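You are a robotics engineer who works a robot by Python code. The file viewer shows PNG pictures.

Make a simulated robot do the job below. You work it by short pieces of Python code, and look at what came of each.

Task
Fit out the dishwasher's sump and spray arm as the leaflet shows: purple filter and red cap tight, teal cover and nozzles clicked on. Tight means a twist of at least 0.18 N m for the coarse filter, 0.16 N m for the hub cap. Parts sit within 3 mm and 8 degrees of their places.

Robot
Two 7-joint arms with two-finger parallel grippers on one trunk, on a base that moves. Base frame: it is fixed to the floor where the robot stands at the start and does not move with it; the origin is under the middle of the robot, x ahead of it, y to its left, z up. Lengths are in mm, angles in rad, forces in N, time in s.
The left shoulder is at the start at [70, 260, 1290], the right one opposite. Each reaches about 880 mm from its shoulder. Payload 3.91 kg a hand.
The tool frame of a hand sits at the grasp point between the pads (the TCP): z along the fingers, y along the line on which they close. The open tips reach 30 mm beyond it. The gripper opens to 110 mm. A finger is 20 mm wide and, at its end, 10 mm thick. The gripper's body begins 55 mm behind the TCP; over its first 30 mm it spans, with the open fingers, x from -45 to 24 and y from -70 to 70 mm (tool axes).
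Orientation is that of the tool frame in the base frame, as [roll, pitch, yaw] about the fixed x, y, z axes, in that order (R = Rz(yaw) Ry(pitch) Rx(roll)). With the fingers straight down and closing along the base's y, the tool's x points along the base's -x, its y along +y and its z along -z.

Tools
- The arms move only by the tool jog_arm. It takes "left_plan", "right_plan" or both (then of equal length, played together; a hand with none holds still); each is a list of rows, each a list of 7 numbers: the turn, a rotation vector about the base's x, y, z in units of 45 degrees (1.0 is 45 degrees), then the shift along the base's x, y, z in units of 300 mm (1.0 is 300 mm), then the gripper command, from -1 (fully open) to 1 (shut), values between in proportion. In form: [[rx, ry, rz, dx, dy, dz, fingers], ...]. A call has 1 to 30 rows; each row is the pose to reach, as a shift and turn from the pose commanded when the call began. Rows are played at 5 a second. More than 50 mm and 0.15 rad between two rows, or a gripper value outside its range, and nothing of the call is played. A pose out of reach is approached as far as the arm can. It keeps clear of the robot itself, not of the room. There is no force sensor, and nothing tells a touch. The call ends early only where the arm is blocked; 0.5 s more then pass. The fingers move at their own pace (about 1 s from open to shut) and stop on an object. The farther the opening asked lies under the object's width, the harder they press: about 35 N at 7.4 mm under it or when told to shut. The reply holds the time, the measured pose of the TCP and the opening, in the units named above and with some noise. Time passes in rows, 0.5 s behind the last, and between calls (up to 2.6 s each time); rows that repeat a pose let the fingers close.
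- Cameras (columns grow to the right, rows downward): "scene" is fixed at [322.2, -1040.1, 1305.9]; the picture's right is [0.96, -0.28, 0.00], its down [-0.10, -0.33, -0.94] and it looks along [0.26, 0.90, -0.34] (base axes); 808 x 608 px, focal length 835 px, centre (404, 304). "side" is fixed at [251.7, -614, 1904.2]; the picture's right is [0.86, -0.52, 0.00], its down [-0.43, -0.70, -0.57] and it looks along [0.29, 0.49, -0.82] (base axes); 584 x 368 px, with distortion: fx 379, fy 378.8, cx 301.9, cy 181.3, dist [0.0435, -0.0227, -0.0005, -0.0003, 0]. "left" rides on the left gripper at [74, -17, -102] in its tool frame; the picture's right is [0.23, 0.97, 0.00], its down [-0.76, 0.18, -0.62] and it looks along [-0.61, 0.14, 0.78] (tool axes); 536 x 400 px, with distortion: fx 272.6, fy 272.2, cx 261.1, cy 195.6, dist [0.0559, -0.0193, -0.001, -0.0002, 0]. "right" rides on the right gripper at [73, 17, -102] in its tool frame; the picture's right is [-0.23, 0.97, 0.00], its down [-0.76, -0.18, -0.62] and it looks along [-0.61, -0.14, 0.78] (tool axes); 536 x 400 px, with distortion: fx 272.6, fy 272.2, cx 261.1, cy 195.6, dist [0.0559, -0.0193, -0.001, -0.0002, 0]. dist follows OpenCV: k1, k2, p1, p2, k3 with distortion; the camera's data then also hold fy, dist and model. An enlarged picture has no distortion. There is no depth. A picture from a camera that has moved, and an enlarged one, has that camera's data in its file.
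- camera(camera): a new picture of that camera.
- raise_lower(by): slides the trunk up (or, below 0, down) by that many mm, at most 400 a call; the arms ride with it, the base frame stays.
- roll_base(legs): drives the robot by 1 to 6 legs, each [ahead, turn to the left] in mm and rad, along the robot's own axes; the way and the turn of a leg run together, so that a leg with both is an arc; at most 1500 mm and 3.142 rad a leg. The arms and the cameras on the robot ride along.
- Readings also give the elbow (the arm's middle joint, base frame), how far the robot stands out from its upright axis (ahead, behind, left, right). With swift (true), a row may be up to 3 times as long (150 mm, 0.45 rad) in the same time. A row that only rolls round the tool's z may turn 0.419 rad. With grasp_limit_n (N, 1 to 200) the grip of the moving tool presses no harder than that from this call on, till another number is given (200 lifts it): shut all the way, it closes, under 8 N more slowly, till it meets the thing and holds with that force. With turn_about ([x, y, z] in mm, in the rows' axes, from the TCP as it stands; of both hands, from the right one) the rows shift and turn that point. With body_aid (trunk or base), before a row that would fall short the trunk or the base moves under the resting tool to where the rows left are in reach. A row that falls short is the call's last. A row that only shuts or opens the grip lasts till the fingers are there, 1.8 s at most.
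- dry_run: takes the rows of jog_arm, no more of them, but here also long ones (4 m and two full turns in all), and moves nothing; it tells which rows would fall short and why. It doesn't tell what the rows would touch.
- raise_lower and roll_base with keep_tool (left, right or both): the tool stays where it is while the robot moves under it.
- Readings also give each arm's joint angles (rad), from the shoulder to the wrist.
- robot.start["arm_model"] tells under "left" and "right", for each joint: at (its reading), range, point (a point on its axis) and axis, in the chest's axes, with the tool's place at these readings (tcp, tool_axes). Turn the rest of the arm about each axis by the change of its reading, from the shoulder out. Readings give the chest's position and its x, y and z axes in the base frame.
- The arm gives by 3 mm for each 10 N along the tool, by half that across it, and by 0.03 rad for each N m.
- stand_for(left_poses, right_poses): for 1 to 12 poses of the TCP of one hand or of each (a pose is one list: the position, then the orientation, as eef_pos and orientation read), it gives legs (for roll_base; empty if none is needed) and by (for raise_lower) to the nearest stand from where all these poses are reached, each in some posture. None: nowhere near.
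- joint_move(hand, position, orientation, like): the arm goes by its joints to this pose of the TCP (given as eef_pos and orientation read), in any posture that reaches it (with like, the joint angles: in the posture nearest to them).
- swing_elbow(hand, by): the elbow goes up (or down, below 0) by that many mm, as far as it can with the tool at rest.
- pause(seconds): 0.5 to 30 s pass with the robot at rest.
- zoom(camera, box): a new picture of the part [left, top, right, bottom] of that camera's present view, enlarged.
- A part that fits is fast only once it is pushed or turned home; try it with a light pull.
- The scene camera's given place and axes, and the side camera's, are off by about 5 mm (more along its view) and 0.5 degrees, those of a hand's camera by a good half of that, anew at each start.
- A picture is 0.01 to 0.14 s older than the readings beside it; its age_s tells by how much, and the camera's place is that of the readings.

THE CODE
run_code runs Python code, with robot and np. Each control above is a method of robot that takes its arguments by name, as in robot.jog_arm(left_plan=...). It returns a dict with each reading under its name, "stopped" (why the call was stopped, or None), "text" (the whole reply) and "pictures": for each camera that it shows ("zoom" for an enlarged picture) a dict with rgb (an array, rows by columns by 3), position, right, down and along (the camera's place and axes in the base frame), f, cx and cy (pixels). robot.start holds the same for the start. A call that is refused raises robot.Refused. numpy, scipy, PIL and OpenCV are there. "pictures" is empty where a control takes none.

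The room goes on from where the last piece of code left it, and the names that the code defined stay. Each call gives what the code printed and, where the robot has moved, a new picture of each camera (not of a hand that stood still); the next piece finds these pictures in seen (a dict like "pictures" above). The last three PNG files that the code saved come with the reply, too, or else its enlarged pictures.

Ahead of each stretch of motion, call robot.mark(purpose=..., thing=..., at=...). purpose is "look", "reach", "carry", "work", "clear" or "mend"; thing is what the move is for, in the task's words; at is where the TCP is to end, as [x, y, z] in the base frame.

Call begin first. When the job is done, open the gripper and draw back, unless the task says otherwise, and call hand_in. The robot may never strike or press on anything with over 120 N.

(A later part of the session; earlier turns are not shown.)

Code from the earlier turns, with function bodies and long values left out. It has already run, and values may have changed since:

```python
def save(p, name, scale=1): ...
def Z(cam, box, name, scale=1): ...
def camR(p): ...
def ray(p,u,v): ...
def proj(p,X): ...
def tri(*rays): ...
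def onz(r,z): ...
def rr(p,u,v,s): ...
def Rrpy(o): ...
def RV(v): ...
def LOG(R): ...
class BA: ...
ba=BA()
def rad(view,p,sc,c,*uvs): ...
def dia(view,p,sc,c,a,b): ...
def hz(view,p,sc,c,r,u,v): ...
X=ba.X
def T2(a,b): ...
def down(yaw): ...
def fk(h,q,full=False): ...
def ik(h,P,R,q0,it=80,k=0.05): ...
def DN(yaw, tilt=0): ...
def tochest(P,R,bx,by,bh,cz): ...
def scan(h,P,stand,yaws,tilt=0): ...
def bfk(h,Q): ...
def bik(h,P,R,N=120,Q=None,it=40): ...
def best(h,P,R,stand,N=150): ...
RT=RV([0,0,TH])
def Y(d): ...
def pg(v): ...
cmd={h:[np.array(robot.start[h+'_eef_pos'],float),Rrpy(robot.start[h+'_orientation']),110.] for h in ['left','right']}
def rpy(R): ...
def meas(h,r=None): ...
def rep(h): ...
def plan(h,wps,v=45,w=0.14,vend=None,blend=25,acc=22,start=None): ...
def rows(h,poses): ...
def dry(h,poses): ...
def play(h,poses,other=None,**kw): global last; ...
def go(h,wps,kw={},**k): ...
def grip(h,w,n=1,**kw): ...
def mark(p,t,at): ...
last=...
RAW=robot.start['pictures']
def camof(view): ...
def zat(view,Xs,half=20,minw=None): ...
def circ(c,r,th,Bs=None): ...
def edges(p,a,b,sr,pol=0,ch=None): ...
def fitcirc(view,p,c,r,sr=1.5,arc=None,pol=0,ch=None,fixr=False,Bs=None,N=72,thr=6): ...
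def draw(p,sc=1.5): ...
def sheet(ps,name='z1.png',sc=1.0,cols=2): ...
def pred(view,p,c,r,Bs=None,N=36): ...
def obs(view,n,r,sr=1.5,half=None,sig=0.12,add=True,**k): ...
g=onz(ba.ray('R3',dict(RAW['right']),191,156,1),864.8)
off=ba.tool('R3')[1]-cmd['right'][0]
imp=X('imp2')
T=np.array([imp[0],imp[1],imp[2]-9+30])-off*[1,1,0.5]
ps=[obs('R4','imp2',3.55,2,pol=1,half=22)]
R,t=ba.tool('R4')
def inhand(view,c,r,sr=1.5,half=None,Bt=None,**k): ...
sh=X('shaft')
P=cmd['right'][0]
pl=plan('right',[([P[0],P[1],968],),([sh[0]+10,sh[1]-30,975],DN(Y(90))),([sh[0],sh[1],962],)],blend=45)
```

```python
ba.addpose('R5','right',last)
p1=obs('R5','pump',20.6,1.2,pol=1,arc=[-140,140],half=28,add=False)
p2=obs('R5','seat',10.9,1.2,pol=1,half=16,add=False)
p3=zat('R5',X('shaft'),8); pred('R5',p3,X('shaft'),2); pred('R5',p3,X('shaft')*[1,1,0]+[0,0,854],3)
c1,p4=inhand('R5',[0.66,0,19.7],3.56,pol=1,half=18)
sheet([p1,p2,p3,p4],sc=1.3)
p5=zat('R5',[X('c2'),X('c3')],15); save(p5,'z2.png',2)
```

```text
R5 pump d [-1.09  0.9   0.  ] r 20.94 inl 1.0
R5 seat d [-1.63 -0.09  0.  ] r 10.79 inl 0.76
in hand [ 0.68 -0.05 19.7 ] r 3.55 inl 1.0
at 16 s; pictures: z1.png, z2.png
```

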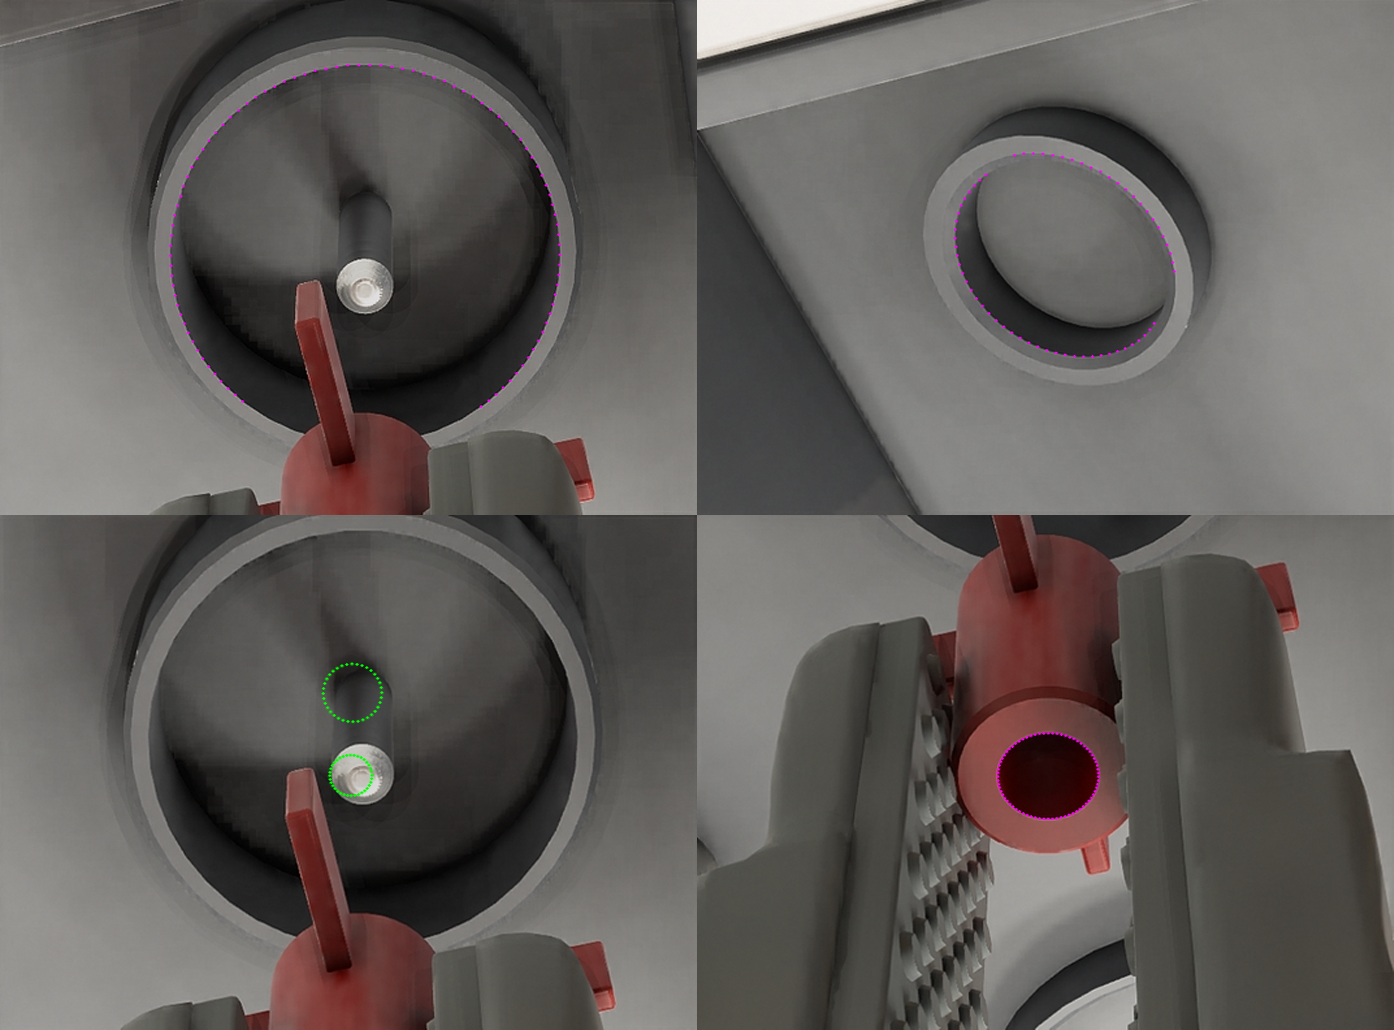

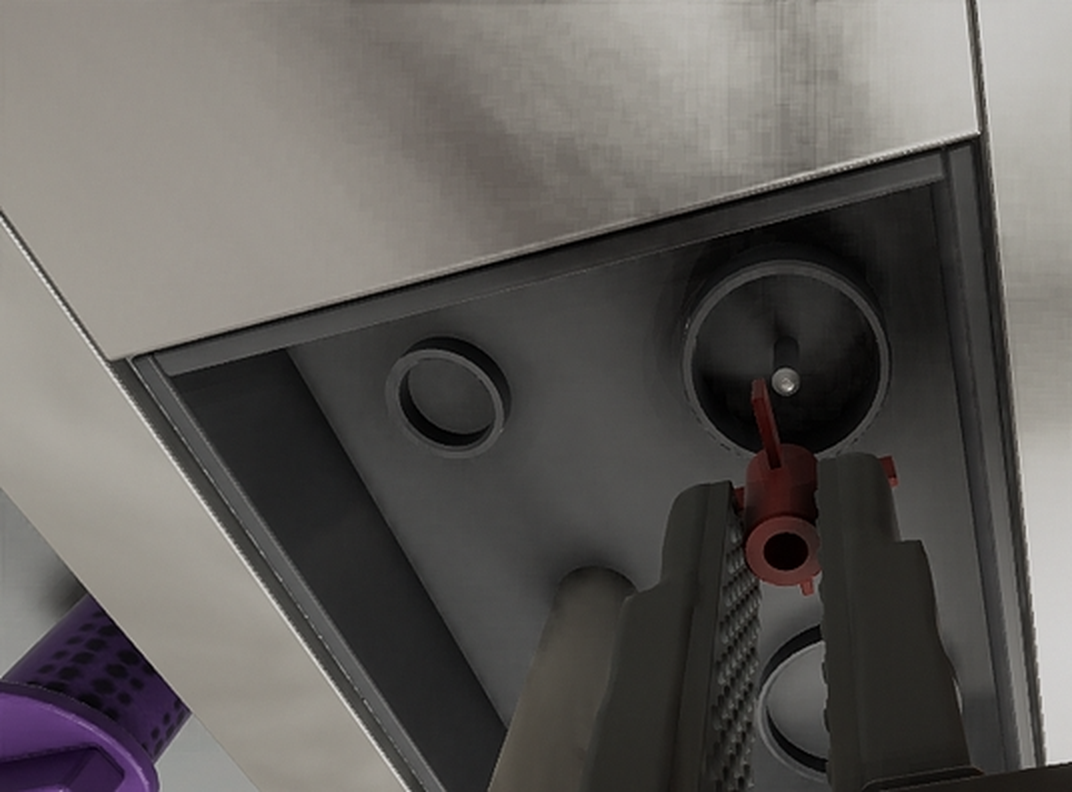

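```python
obs('R5','pump',20.9,1.6,pol=1,arc=[-140,140],half=28); obs('R5','seat',10.9,1.8,pol=1,half=16,sig=0.2)
ba.add('R5',p3,1.3,dict(shaft=(364,778-515)),sig=2)
ba.add('R5',p5,2,dict(c2=(978,132),c3=(111,360)),sig=1.5)
ba.solve(); ba.show('shaft','pump','seat','R5','tub','right')
R,t=ba.tool('R5'); o,d=ba.ray('R5',p1,308,321,1.3); o=R.T@(o-t); d=R.T@d; w=o+d*(35.7-o[2])/d[2]-c1; print('vane tip',w,np.degrees(np.arctan2(w[1],w[0])))
cen=np.mean([X(n) for n in ['c1','c2','c3','c4']],0)
tub=lambda P:RT.T@(np.array(P)-cen*[1,1,0])
for n in ['c1','c2','c3','c4','pipe','pump','seat','ring']: print(n,tub(X(n)))
print('wall corners',[tub(onz(ba.ray('R5',p5,u,v,2),895)) for u,v in [(945,180),(172,377)]],'floor',tub(onz(ba.ray('R5',p5,288,349,2),854)),tub(onz(ba.ray('R5',p5,935,200,2),854)))
def aim(h,view,ct,target,R=None):
    """TCP command that puts the tool-frame point ct on target, allowing for the present tracking error"""
    Rm,tm=ba.tool(view); E=Rm@cmd[h][1].T; R=cmd[h][1] if R is None else R
    return np.array(target,float)-E@R@np.array(ct,float)-(tm-cmd[h][0])
```

```text
R5 pump d [-1.09  0.9   0.  ] r 20.94 inl 1.0
R5 seat d [-1.63 -0.08  0.  ] r 10.78 inl 0.76
rms 0.48 worst [(('side', 'sp'), np.float64(1.8)), (('R0', 'g2'), np.float64(1.7)), (('R0', 'teal'), np.float64(1.7)), (('L0', 'c2'), np.float64(-1.6)), (('side', 'mNR'), np.float64(1.5)), (('cam', 'right'), np.float64(-1.5))]
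c:right [ 0.    1.05 -5.98 -3.29 -0.53 -0.91] +- [0.28 0.32 0.43 1.55 1.22 1.14]
x:pump [457.33  16.34 867.84] +- [0.37 0.52 0.75]
x:shaft [457.33  16.33 874.61] +- [0.38 0.52 0.75]
x:seat [536.85  25.65 861.35] +- [0.49 0.59 0.89]
z:tub [899.93] +- [0.54]
p:R5 [ 0.63 -0.21  0.4  -0.47 -0.86 -0.35] +- [0.35 0.38 0.41 1.46 1.44 1.34]
vane tip [19.01 -0.1  16.  ] -0.2921193205936344
c1 [-80.34 101.01 899.94]
c2 [ -80.04 -101.36  899.93]
c3 [  80.11 -101.06  899.93]
c4 [ 80.26 101.41 899.93]
pipe [ 30.06   0.13 984.4 ]
pump [-38.17 -57.92 867.84]
seat [ 41.49 -66.   861.35]
ring [-34.75  51.67 861.9 ]
wall corners [array([-74.57, -94.63, 895.  ]), array([ 74.59, -94.36, 895.  ])] floor [ 75.04 -84.38 854.  ] [-76.03 -81.64 854.  ]
at 16 s; pictures: 104_zoom.png, 105_zoom.png
```

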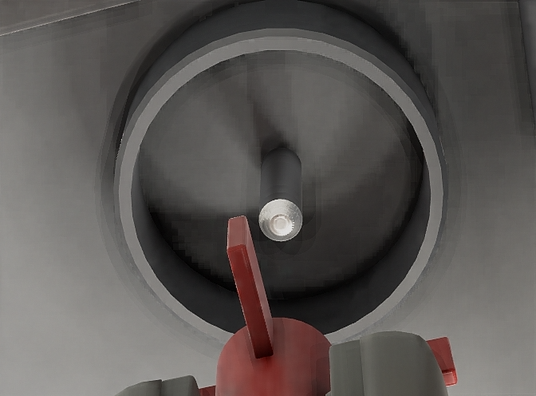

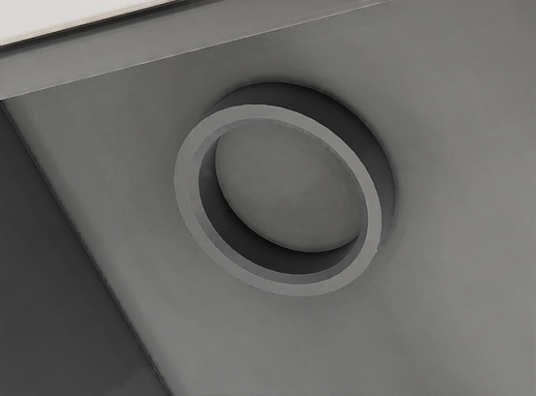

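```python
sh=X('shaft'); cb=np.array([0.68,-0.05,43.9])
go('right',[(aim('right','R5',cb,[sh[0],sh[1],879.5]),)],v=18)
ba.addpose('R6','right',last)
p1=obs('R6','pump',20.9,1.2,pol=1,arc=[-80,80],half=28); p2=obs('R6','seat',10.9,1.2,pol=1,half=16,sig=0.2)
ba.solve(); ba.show('shaft','pump','R6')
R,t=ba.tool('R6'); print('bottom - shaft',R@cb+t-X('shaft'))
pred('R6',p1,R@cb+t,7,R); pred('R6',p1,X('shaft')*[1,1,0]+[0,0,854],3)
sheet([p1],sc=1.5)
```

```text
right pos [456.5  16.7 921.3] err [-1.44  0.21 -1.3 ] rot err mrad [-0.4 -2.7 -0.8] w 12.6 q [ 1.32  0.06 -2.11  1.96 -1.15 -0.44  1.88] chest z 1394.3 t 16.6 
R6 pump d [-1.11 -0.66  0.  ] r 20.81 inl 0.68
R6 seat d [-1.51 -0.74  0.  ] r 10.58 inl 0.83
rms 0.49 worst [(('side', 'sp'), np.float64(1.8)), (('R0', 'teal'), np.float64(1.7)), (('R0', 'g2'), np.float64(1.7)), (('L0', 'c2'), np.float64(-1.6)), (('side', 'mFR'), np.float64(-1.5)), (('L0', 'tool', (np.float64(-10.0), np.float64(-55.0), np.float64(30.0))), np.float64(1.5))]
x:pump [457.02  16.18 867.68] +- [0.33 0.47 0.72]
x:shaft [457.02  16.17 874.49] +- [0.33 0.47 0.73]
p:R6 [ 0.71  0.24  0.34  0.14 -0.54 -0.02] +- [0.3  0.34 0.41 1.49 1.46 1.42]
bottom - shaft [0.52 0.1  3.26]
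at 17 s; pictures: scene, right, side, z1.png
```

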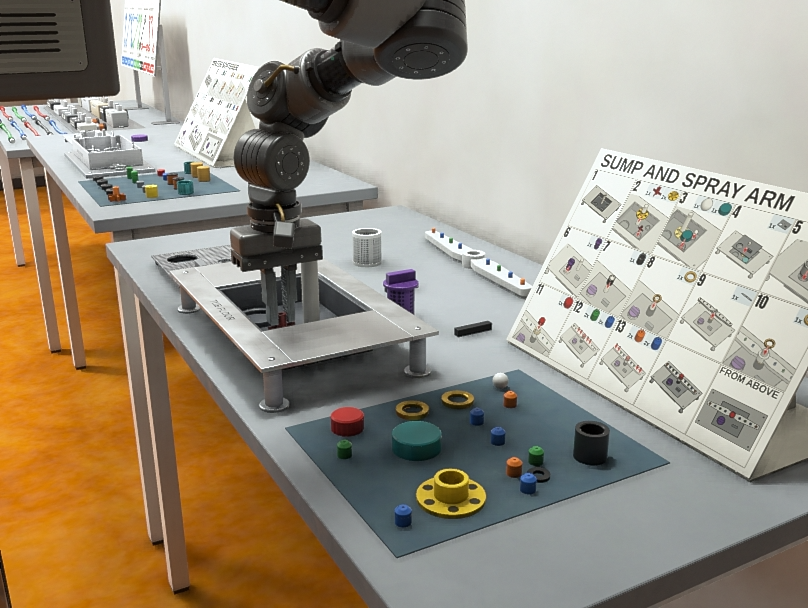

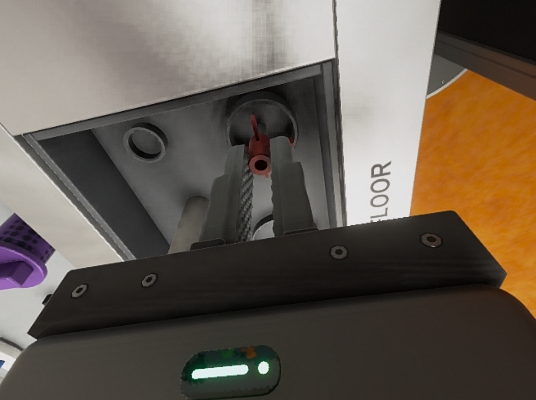

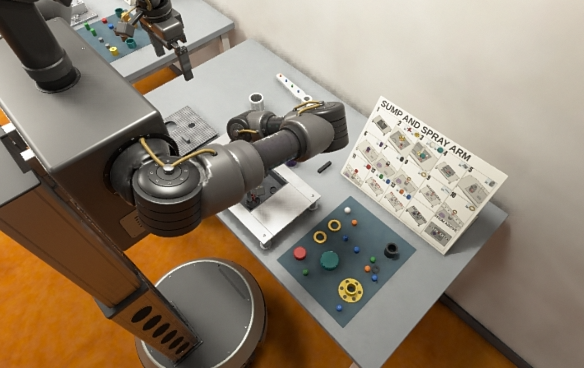

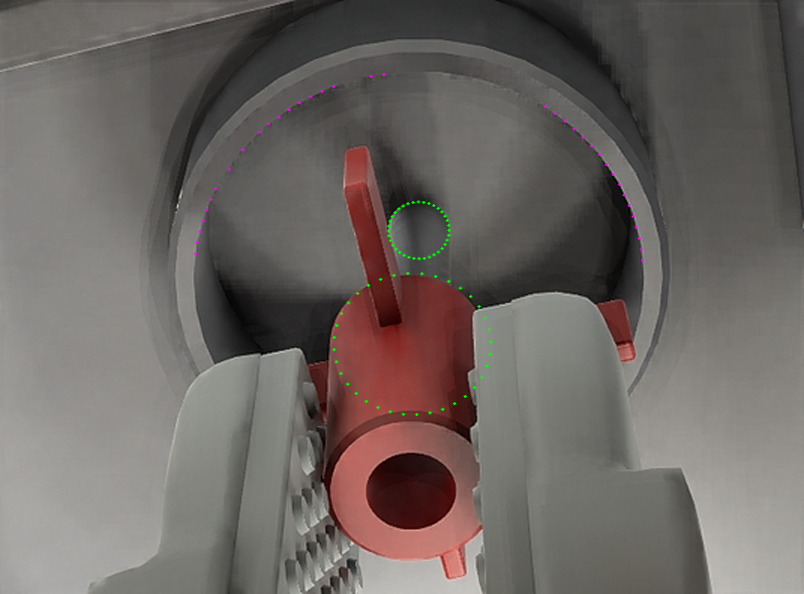

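```python
sh=X('shaft'); T=aim('right','R6',cb,[sh[0]-0.1,sh[1],855.0])
go('right',[([T[0],T[1],cmd['right'][0][2]-2],None,None,4),(T,None,None,7)],blend=1)
ba.addpose('tmp','right',last); c1,p4=inhand('tmp',[0.66,0,19.7],3.56,pol=1,half=28)
sheet([p4],sc=1.5)
```

```text
right pos [457.1  17.  899.7] err [-0.22  0.62 -0.15] rot err mrad [-0.4 -2.7 -0.8] w 12.6 q [ 1.27  0.06 -2.13  1.9  -1.11 -0.47  1.81] chest z 1394.2 t 17.7 
in hand [ 0.67 -0.13 19.7 ] r 3.55 inl 1.0
at 18 s; pictures: scene, right, side, z1.png
```

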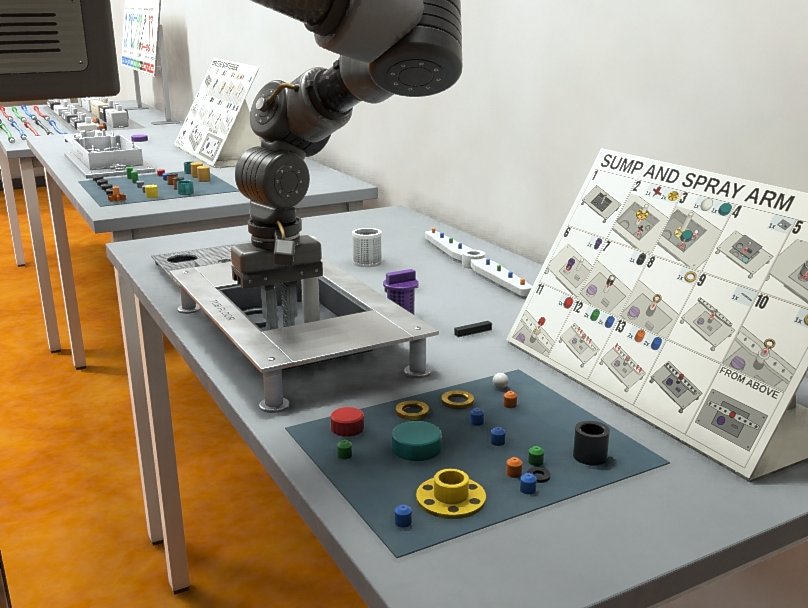

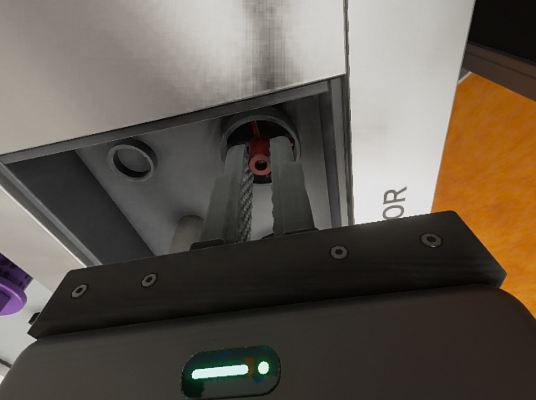

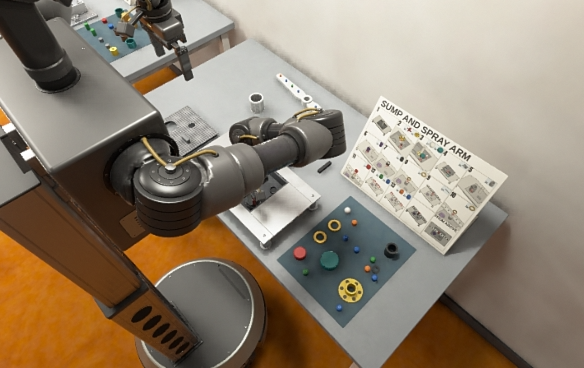

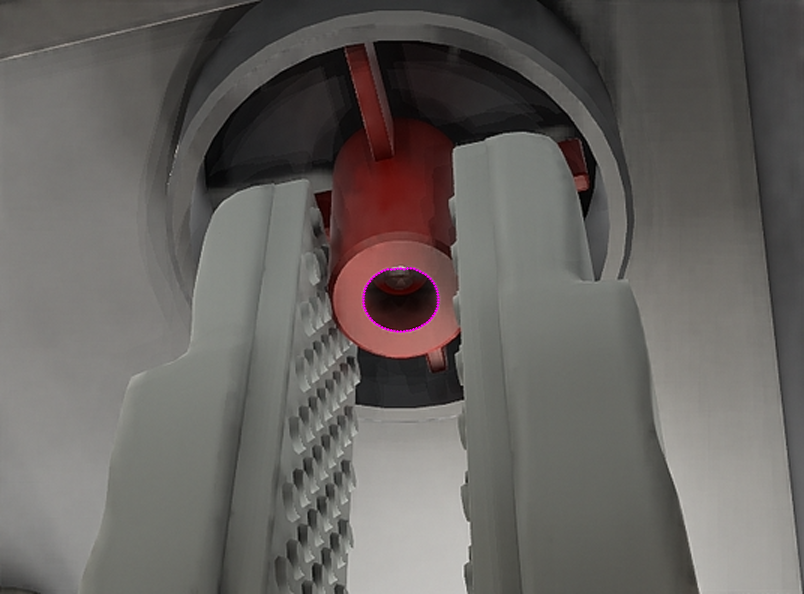

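```python
P=cmd['right'][0]; mark('clear','impeller',[P[0],P[1],965])
grip('right',19)
yel=X('yel'); Ry=DN(Y(197.4),np.radians(-30)); gy=np.array([yel[0],yel[1],858.8]); Ty=gy-Ry@[0,0,24]
pl=plan('right',[([P[0],P[1],968],None,24),(Ty+[-10,30,85],Ry,52),(Ty+[0,0,45],)],blend=35)
if dry('right',pl):
    mark('reach','yellow diverter disc',Ty)
    play('right',pl)
    ba.addpose('R7','right',last)
    p1=obs('R7','yel',12.6,1.5,pol=1,half=38,add=False); p2=obs('R7','b4',1.4,1.5,pol=1); p3=obs('R7','b3',1.4,1.5,pol=1); p4=obs('R7','o2',1.4,1.5,pol=1)
    sheet([p1,p2,p3,p4],sc=1.2)
```

```text
right pos [457.1  17.  899.9] err [-0.22  0.62  0.05] rot err mrad [-0.4 -2.7 -0.8] w 18.7 q [ 1.27  0.06 -2.12  1.9  -1.11 -0.47  1.81] chest z 1394.3 t 18.5 
dry 19 every row is in reach
right pos [ 553.7 -382.8  924.6] err [0.82 0.97 0.02] rot err mrad [ 0.2  4.2 -0. ] w 51.7 q [ 0.78  1.48 -1.84  2.   -0.   -0.36 -1.81] chest z 1390.1 t 23.1 
R7 yel d [0.64 0.74 0.  ] r 12.61 inl 1.0
R7 b4 no fit
R7 b3 d [0.46 0.54 0.  ] r 1.39 inl 1.0
R7 o2 d [0.54 0.56 0.  ] r 1.39 inl 1.0
at 23 s; pictures: scene, right, side, z1.png
```

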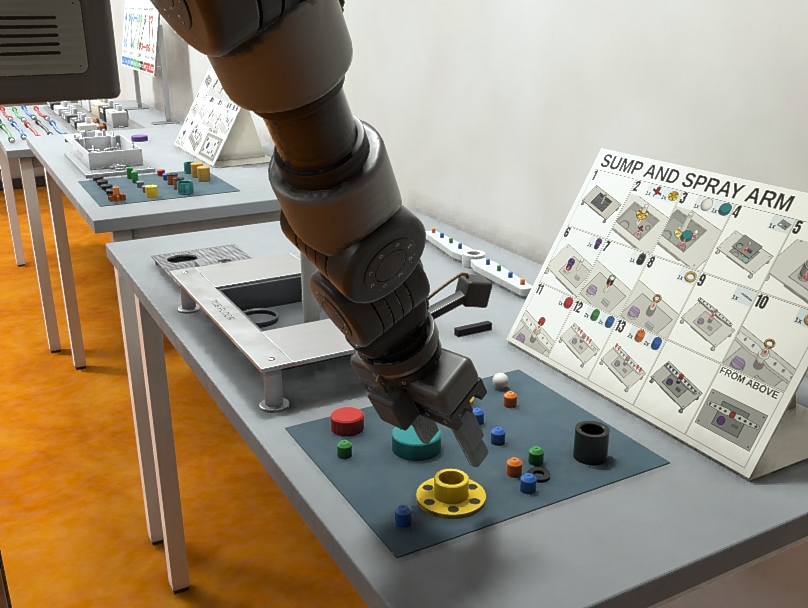

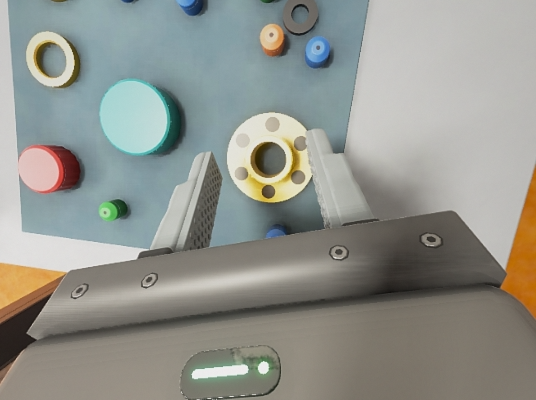

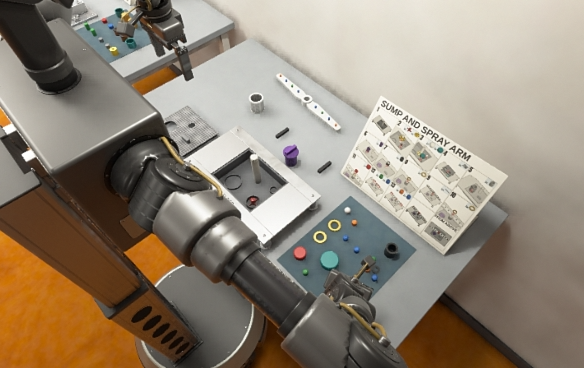

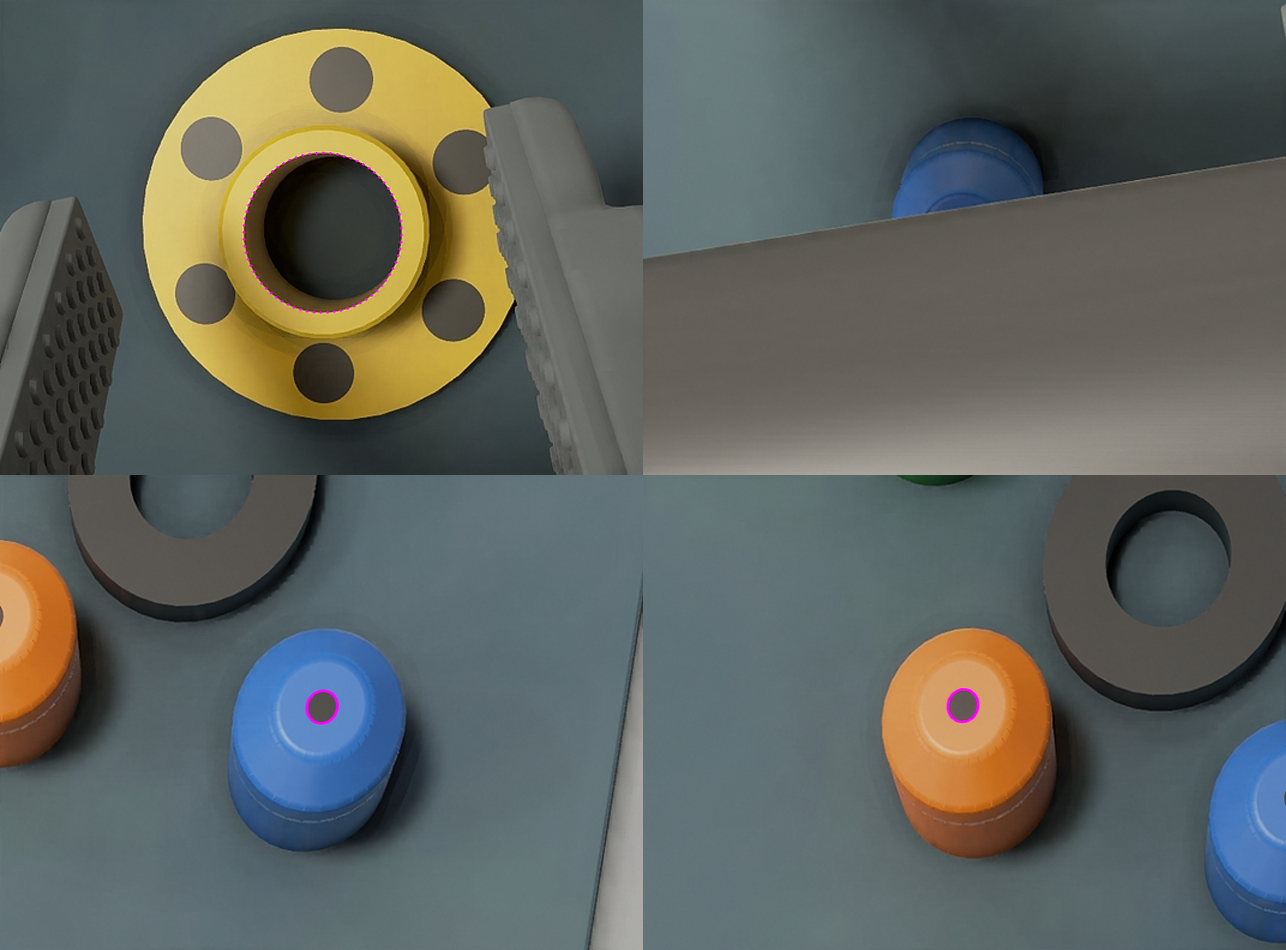

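```python
obs('R7','yel',12.6,1.5,pol=1,half=38); obs('R7','g1',1.4,1.5,pol=1); obs('R7','w1',19.45,1.5,pol=-1); obs('scene','yel',12.6,1.2,pol=1)
pt=obs('R7','teal',25.5,1.0,half=30,add=False); pr=obs('R7','red',17.5,1.0,half=24,add=False)
ba.solve(); ba.show('yel','right','R7','mat','noz')
yel=X('yel'); gy=np.array([yel[0],yel[1],yel[2]-6.2]); T=aim('right','R7',[0,0,24],gy)
print(last['right_elbow'])
go('right',[(T,None,48)],v=16)
grip('right',0)
ba.addpose('R8','right',last); R,t=ba.tool('R8'); Bt=R.T.copy(); ce=R.T@(yel-t); print(ce)
cy,p1=inhand('R8',ce,12.6,pol=1,half=38,Bt=Bt)
sheet([p1,pt,pr],sc=1.0,cols=3)
```

```text
R7 yel d [0.64 0.74 0.  ] r 12.61 inl 1.0
R7 g1 d [1.06 0.86 0.  ] r 1.38 inl 1.0
R7 w1 d [1.   0.35 0.  ] r 19.46 inl 1.0
scene yel d [-0.02 -0.35  0.  ] r 12.58 inl 1.0
R7 teal d [0.95 1.08 0.  ] r 25.53 inl 0.79
R7 red d [0.7 0.8 0. ] r 16.77 inl 0.88
rms 0.49 worst [(('side', 'sp'), np.float64(1.8)), (('R0', 'teal'), np.float64(1.7)), (('L0', 'c2'), np.float64(-1.7)), (('R0', 'g2'), np.float64(1.7)), (('pose', 'R6'), np.float64(1.6)), (('side', 'mFR'), np.float64(-1.5))]
c:right [ 0.05  1.13 -6.   -3.47 -0.54 -2.03] +- [0.25 0.29 0.4  1.29 1.05 1.03]
x:yel [ 563.44 -377.56  864.7 ] +- [0.26 0.29 0.52]
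z:noz [857.34] +- [0.51]
z:mat [839.83] +- [0.72]
p:R7 [-0.38 -0.47  0.2   0.06  0.23  1.54] +- [0.33 0.34 0.32 1.28 1.38 0.97]
[364.8, -586.0, 1340.2]
right pos [ 553.4 -383.5  878.9] err [ 0.71  0.56 -0.21] rot err mrad [-0.5 -1.9  2.9] w 47.9 q [ 0.77  1.37 -1.96  1.87  0.14 -0.34 -1.83] chest z 1391.9 t 24.4 
right pos [ 552.1 -383.4  879.1] err [-0.59  0.66 -0.01] rot err mrad [-1.2 -2.3  2.4] w 32.8 q [ 0.77  1.38 -1.96  1.88  0.14 -0.34 -1.83] chest z 1391.9 t 25.1 
[ 3.8   0.58 18.85]
in hand [ 3.69 -0.09 18.78] r 12.56 inl 1.0
at 25 s; pictures: scene, right, side, z1.png
```

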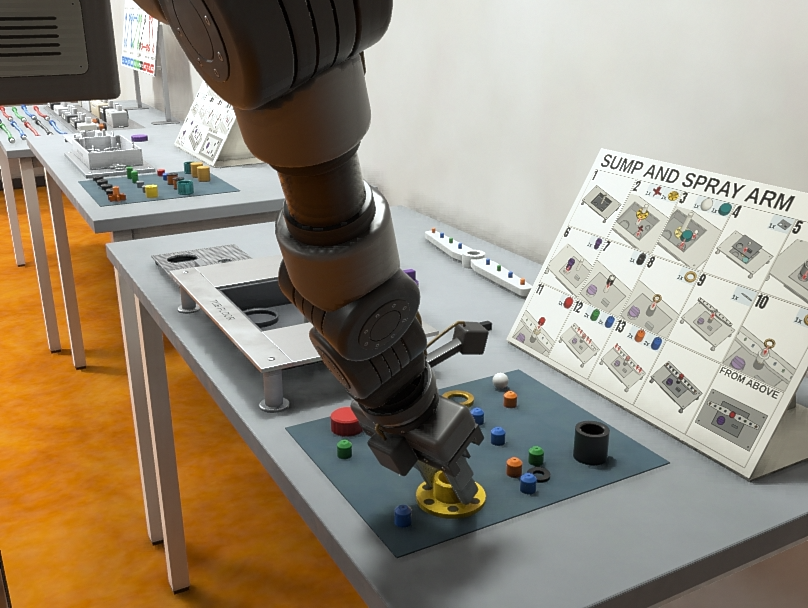

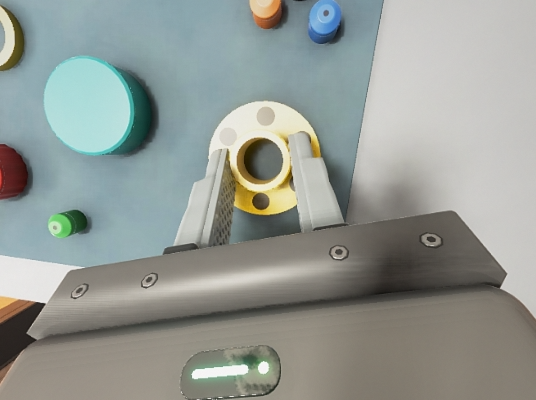

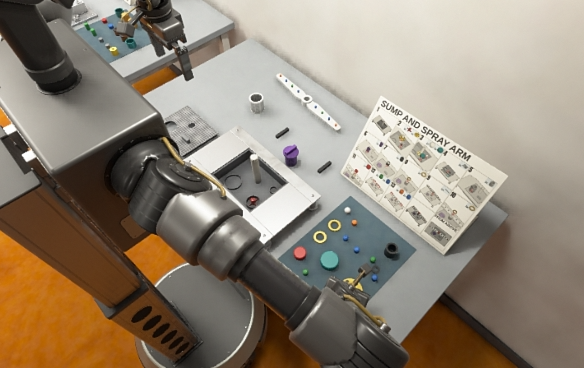

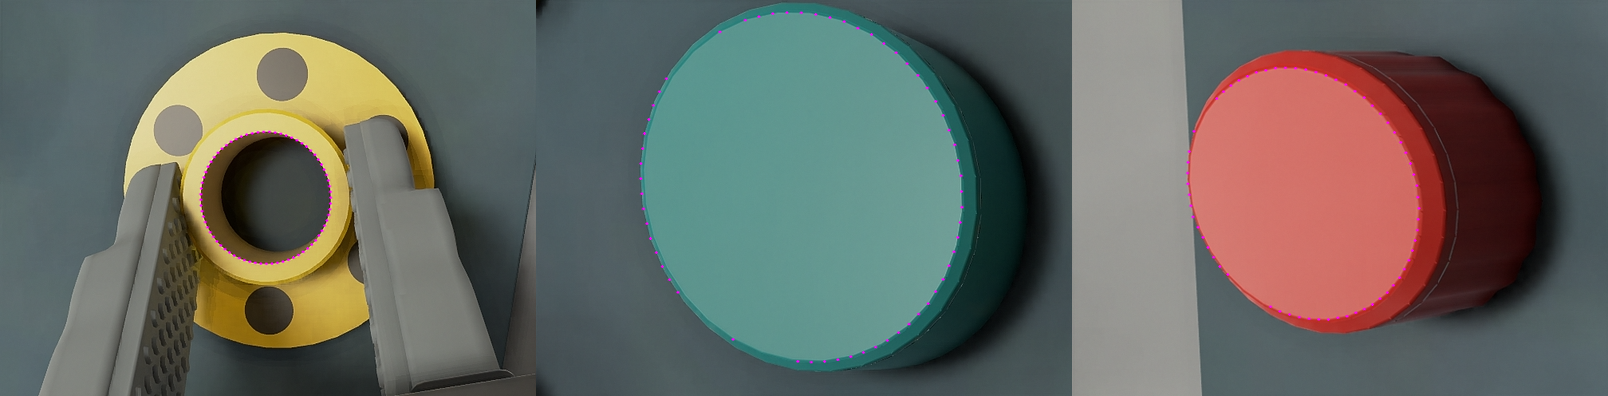

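```python
yb=cy-24.9*Bt[:,2]; pipe=X('pipe'); Rp=DN(Y(225),np.radians(-30))
Tp=np.array([pipe[0],pipe[1],994.])-Rp@yb; P=cmd['right'][0]
pl=plan('right',[(P+[0,0,70],),(Tp+[10,-90,22],Rp),(Tp+[0,0,18],),(Tp,)],blend=50)
pl2=plan('right',[(Tp+[0,0,-140],)],start=pl[-1])
if dry('right',pl+pl2):
    mark('carry','yellow diverter disc',Tp+[0,0,-140])
    play('right',pl); print(last['right_elbow'])
    ba.addpose('R9','right',last)
    cy2,p1=inhand('R9',cy,12.6,pol=1,half=38,Bt=Bt)
    p2=zat('R9',pipe,16); pred('R9',p2,pipe,10.5)
    p3=zat('scene',pipe+[0,0,15],40); R,t=ba.tool('R9'); pred('scene',p3,R@yb+t,34,R@Bt); pred('scene',p3,pipe,10.5)
    sheet([p1,p2],sc=1.3); sheet([p3],'z2.png',1.3)
```

```text
dry 21 every row is in reach
right pos [ 503.9   76.3 1033.9] err [-0.66 -0.82  0.58] rot err mrad [-0.2  0.8 -1.7] w 32.8 q [ 1.46  0.16 -1.97  2.24 -1.09 -0.83 -0.43] chest z 1392.0 t 28.6 
[621.8, -177.2, 1335.4]
in hand [ 3.72 -0.07 18.8 ] r 12.56 inl 0.96
at 29 s; pictures: scene, right, side, z1.png, z2.png
```

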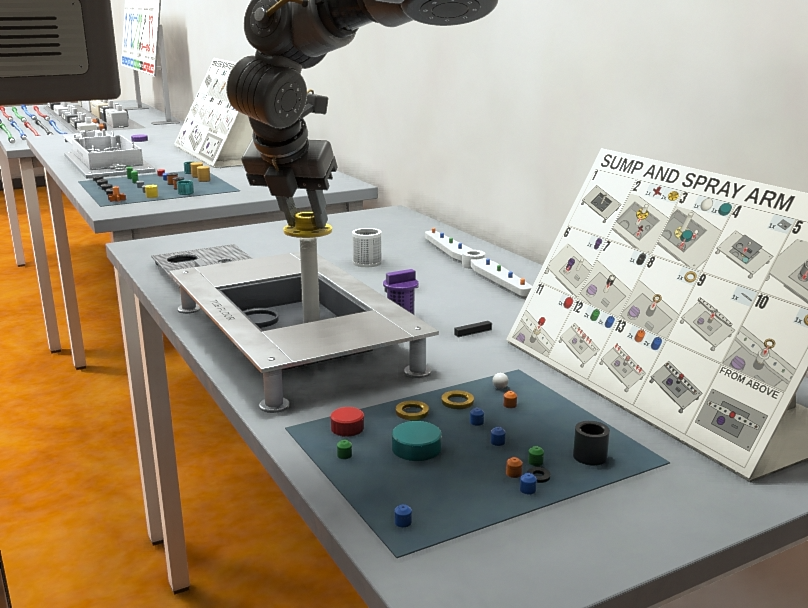

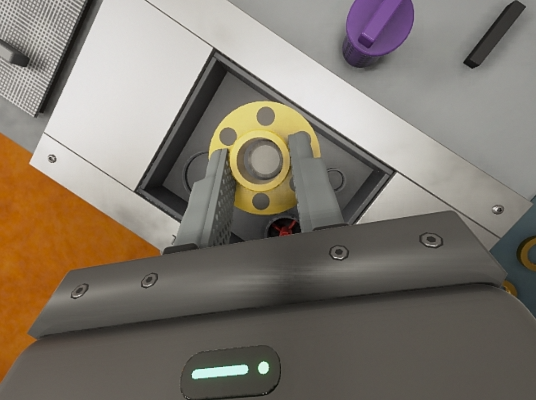

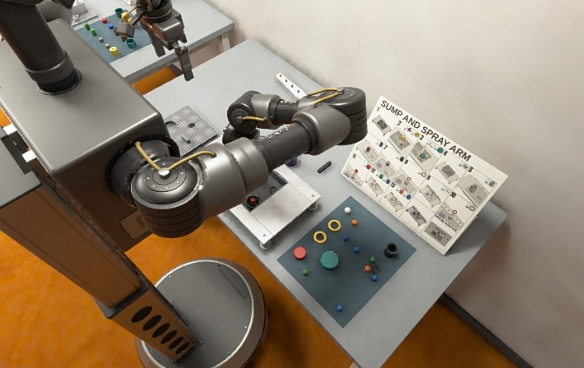

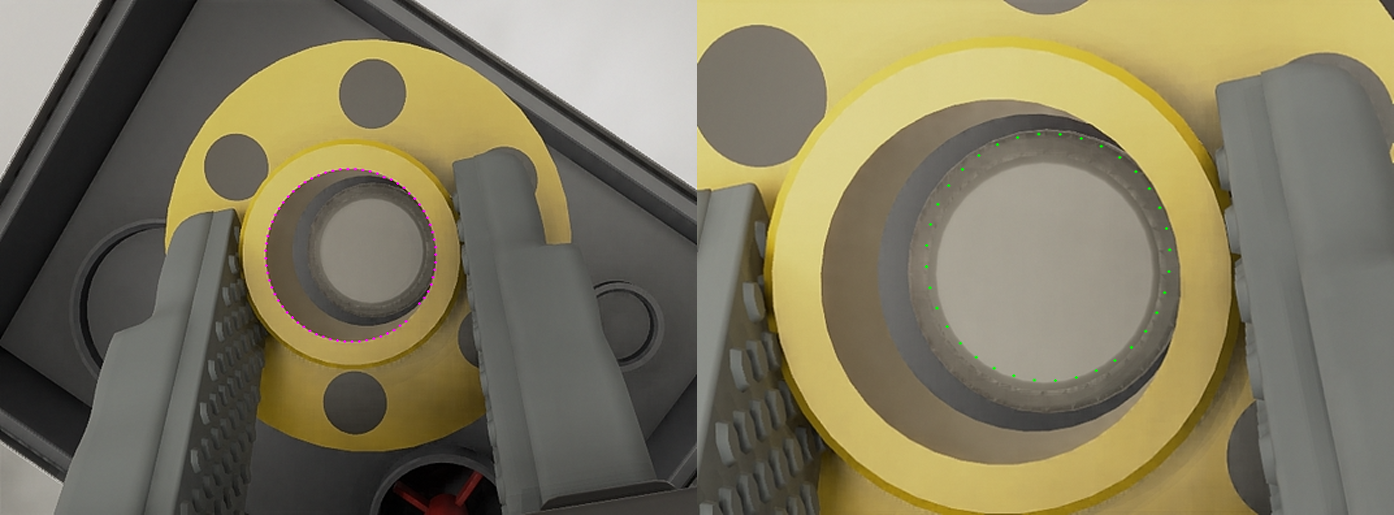

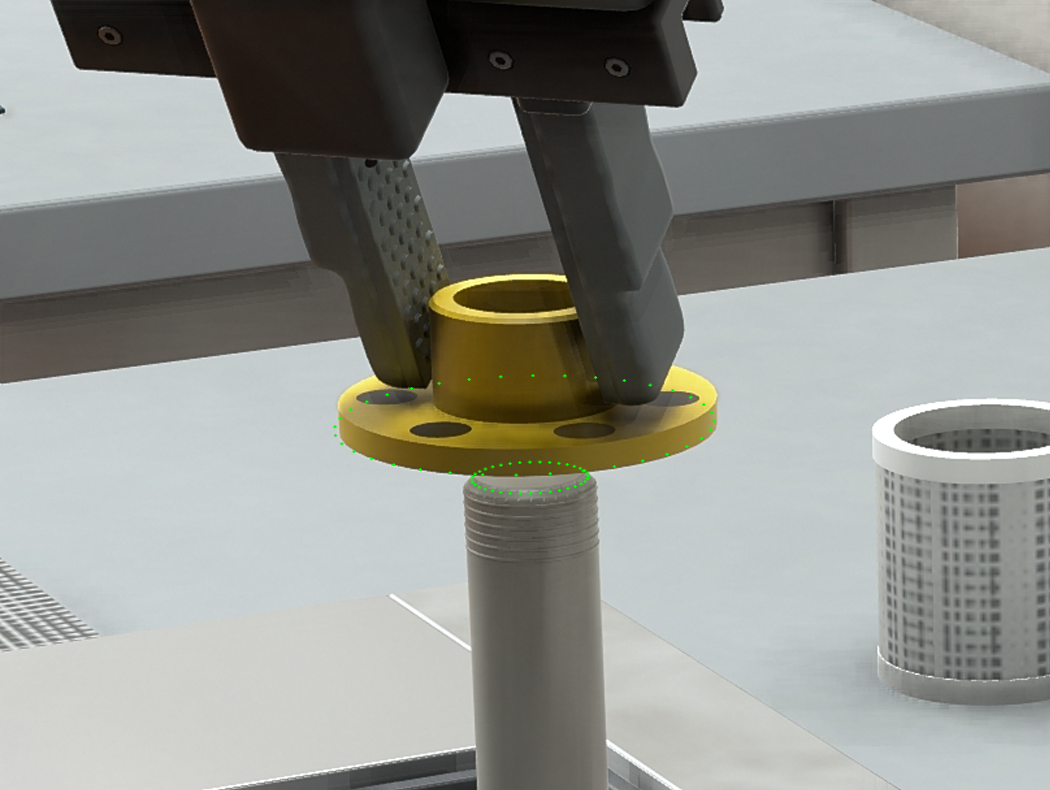

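```python
obs('R9','pipe',9.4,1.2,pol=-1,half=16)
p2=zat('R9',[X('c4'),X('c3'),X('c1')],8); 
def corner(view,n,half=8):
    p=zat(view,X(n),half); p['pred']=[ba.proj(view,p,X(n))]; return p
ba.solve(); ba.show('pipe','R9')
pipe=X('pipe'); R,t=ba.tool('R9'); yb=cy2-24.9*Bt[:,2]; print('offset',R@yb+t-pipe, 'axis',R@Bt[:,2]*1000)
T=aim('right','R9',yb,[pipe[0],pipe[1],854.6]); z0=cmd['right'][0][2]
go('right',[([T[0],T[1],z0-4],None,None,5),([T[0],T[1],z0-22],None,None,7),([T[0],T[1],z0-70],None,None,16)],blend=1,vend=8)
ba.addpose('tmp','right',last); cy3,p1=inhand('tmp',cy,12.6,pol=1,half=38,Bt=Bt,fixr=True)
sheet([zat('scene',pipe+[0,0,-20],60)],sc=1.2)
```

```text
R9 pipe d [-1.11 -0.75  0.  ] r 9.36 inl 1.0
rms 0.49 worst [(('side', 'sp'), np.float64(1.8)), (('R0', 'teal'), np.float64(1.7)), (('R0', 'g2'), np.float64(1.6)), (('L0', 'c2'), np.float64(-1.6)), (('side', 'mFR'), np.float64(-1.6)), (('cam', 'right'), np.float64(-1.5))]
x:pipe [510.8   87.38 984.5 ] +- [0.31 0.36 0.52]
p:R9 [ 0.54  0.33 -0.04  0.14 -0.24 -0.03] +- [0.35 0.37 0.5  1.49 1.49 1.5 ]
offset [ 0.31 -0.09 10.04] axis [   3.16    0.06 1000.  ]
right pos [504.3  77.7 963.2] err [ 0.05  0.49 -0.12] rot err mrad [-0.2  0.8  0.3] w 32.8 q [ 1.26  0.23 -2.01  2.08 -0.84 -0.93 -0.81] chest z 1392.1 t 30.4 
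in hand [ 3.78 -0.03 18.83] r 12.6 inl 0.21
at 30 s; pictures: scene, right, side, z1.png
```

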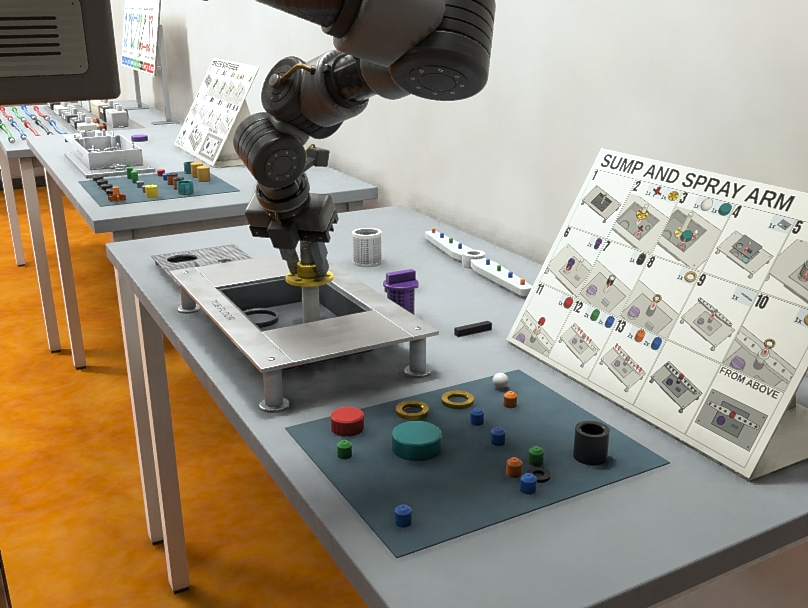

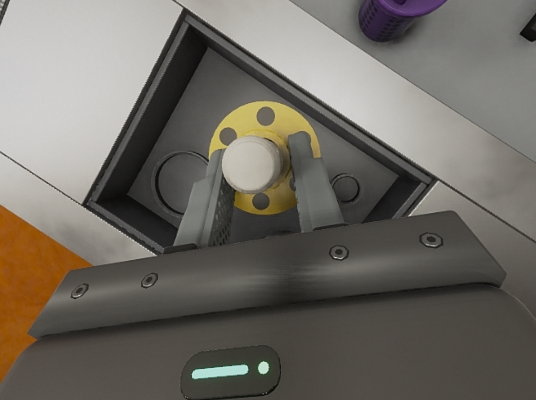

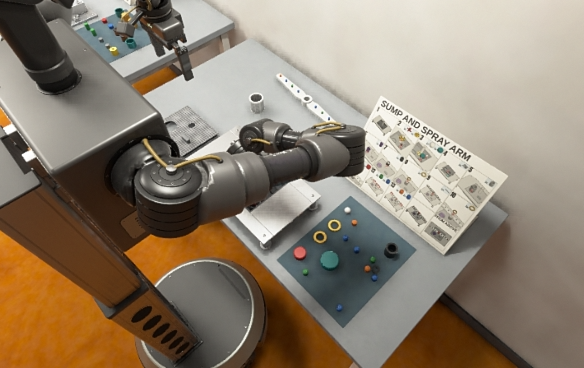

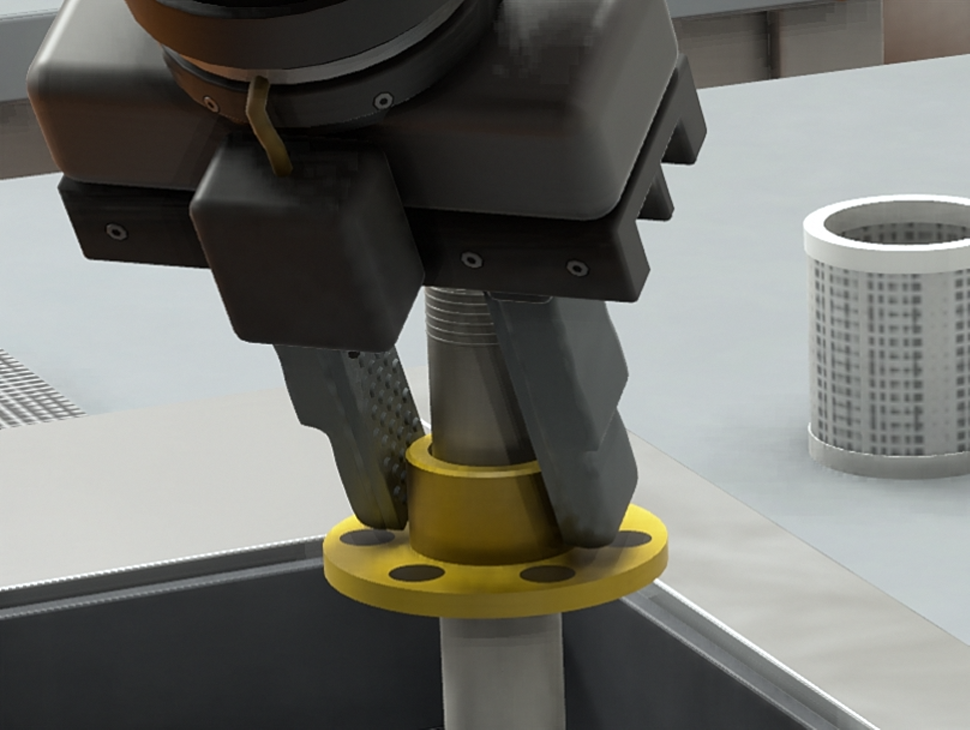

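```python
go('right',[(T+[0,0,14],None,None,20),(T,None,None,6)],blend=1)
print(last['right_elbow'])
ba.addpose('tmp','right',last); R,t=ba.tool('tmp'); print(R@yb+t)
```

```text
right pos [504.7  77.6 893. ] err [ 0.45  0.39 -0.38] rot err mrad [-0.8 -0.1 -0.3] w 32.8 q [ 1.12  0.27 -2.08  1.91 -0.5  -0.92 -1.18] chest z 1392.2 t 32.0 
[583.7, -227.0, 1212.6]
[511.37  88.25 853.67]
at 32 s; pictures: scene, right, side
```

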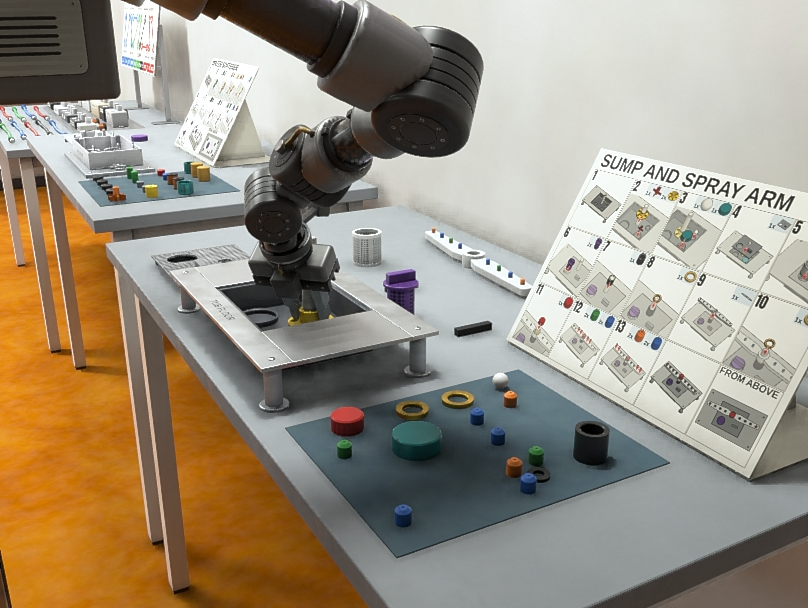

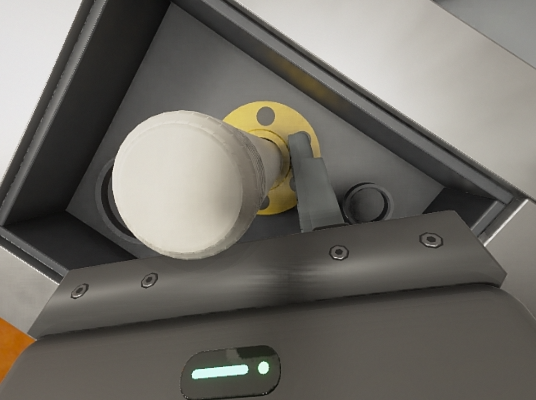

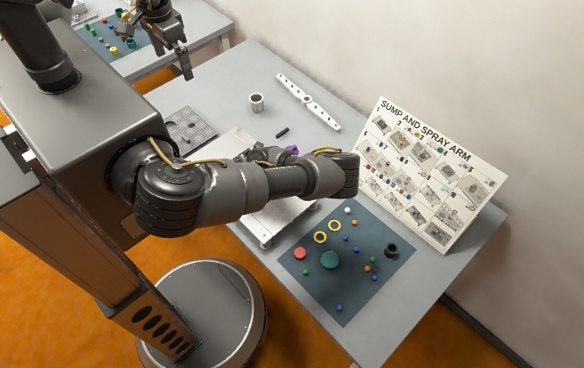

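```python
def facing(view,c):
    R,t=ba.cam(view); z=t-c; z/=np.linalg.norm(z); x=np.cross([0,0,1],z); x/=np.linalg.norm(x); return np.stack([x,np.cross(z,x),z],1)
P,Rc,_=cmd['right']; mark('clear','yellow diverter disc',P-Rc[:,2]*100)
grip('right',44)
ball=X('ball'); Rb=DN(Y(98),np.radians(5)); Tb=ball-Rb@[0,0,25.7]
pl=plan('right',[(P-Rc[:,2]*105,None,44,30),(Tb+[-25,40,95],Rb,36),(Tb+[0,0,32],)],blend=30)
if dry('right',pl):
    mark('reach','white ball',Tb)
    play('right',pl)
    ba.addpose('R10','right',last)
    p1=obs('R10','ball',10,1.5,pol=-1,half=26,Bs=facing('R10',ball),arc=[-180,180]); obs('R10','o1',1.4,1.5,pol=1); obs('R10','w2',19.45,1.5,pol=-1)
    p2=obs('scene','ball',10,1.5,pol=-1,half=26,Bs=facing('scene',ball))
    p3=zat('side',X('pump')*.5+X('pipe')*[.5,.5,0]+[0,0,430],60)
    sheet([p1,p3],sc=1.2)
```

```text
right pos [504.8  77.7 892.8] err [ 0.55  0.49 -0.58] rot err mrad [-0.2  0.8  0.3] w 43.9 q [ 1.12  0.27 -2.08  1.9  -0.5  -0.92 -1.19] chest z 1392.1 t 32.5 
dry 24 every row is in reach
right pos [ 705.4 -162.6  907.7] err [-0.48  0.37 -0.04] rot err mrad [-2.3 -0.2  0.6] w 36.5 q [ 1.3   0.6  -1.92  1.38 -0.98 -0.06  0.64] chest z 1392.3 t 37.8 
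R10 ball d [-0.05  0.16  0.1 ] r 10.04 inl 0.97
R10 o1 d [0.18 0.46 0.  ] r 1.39 inl 1.0
R10 w2 d [-0.24  0.43  0.  ] r 19.58 inl 1.0
scene ball d [0.04 0.02 0.07] r 10.02 inl 0.65
at 38 s; pictures: scene, right, side, z1.png
```

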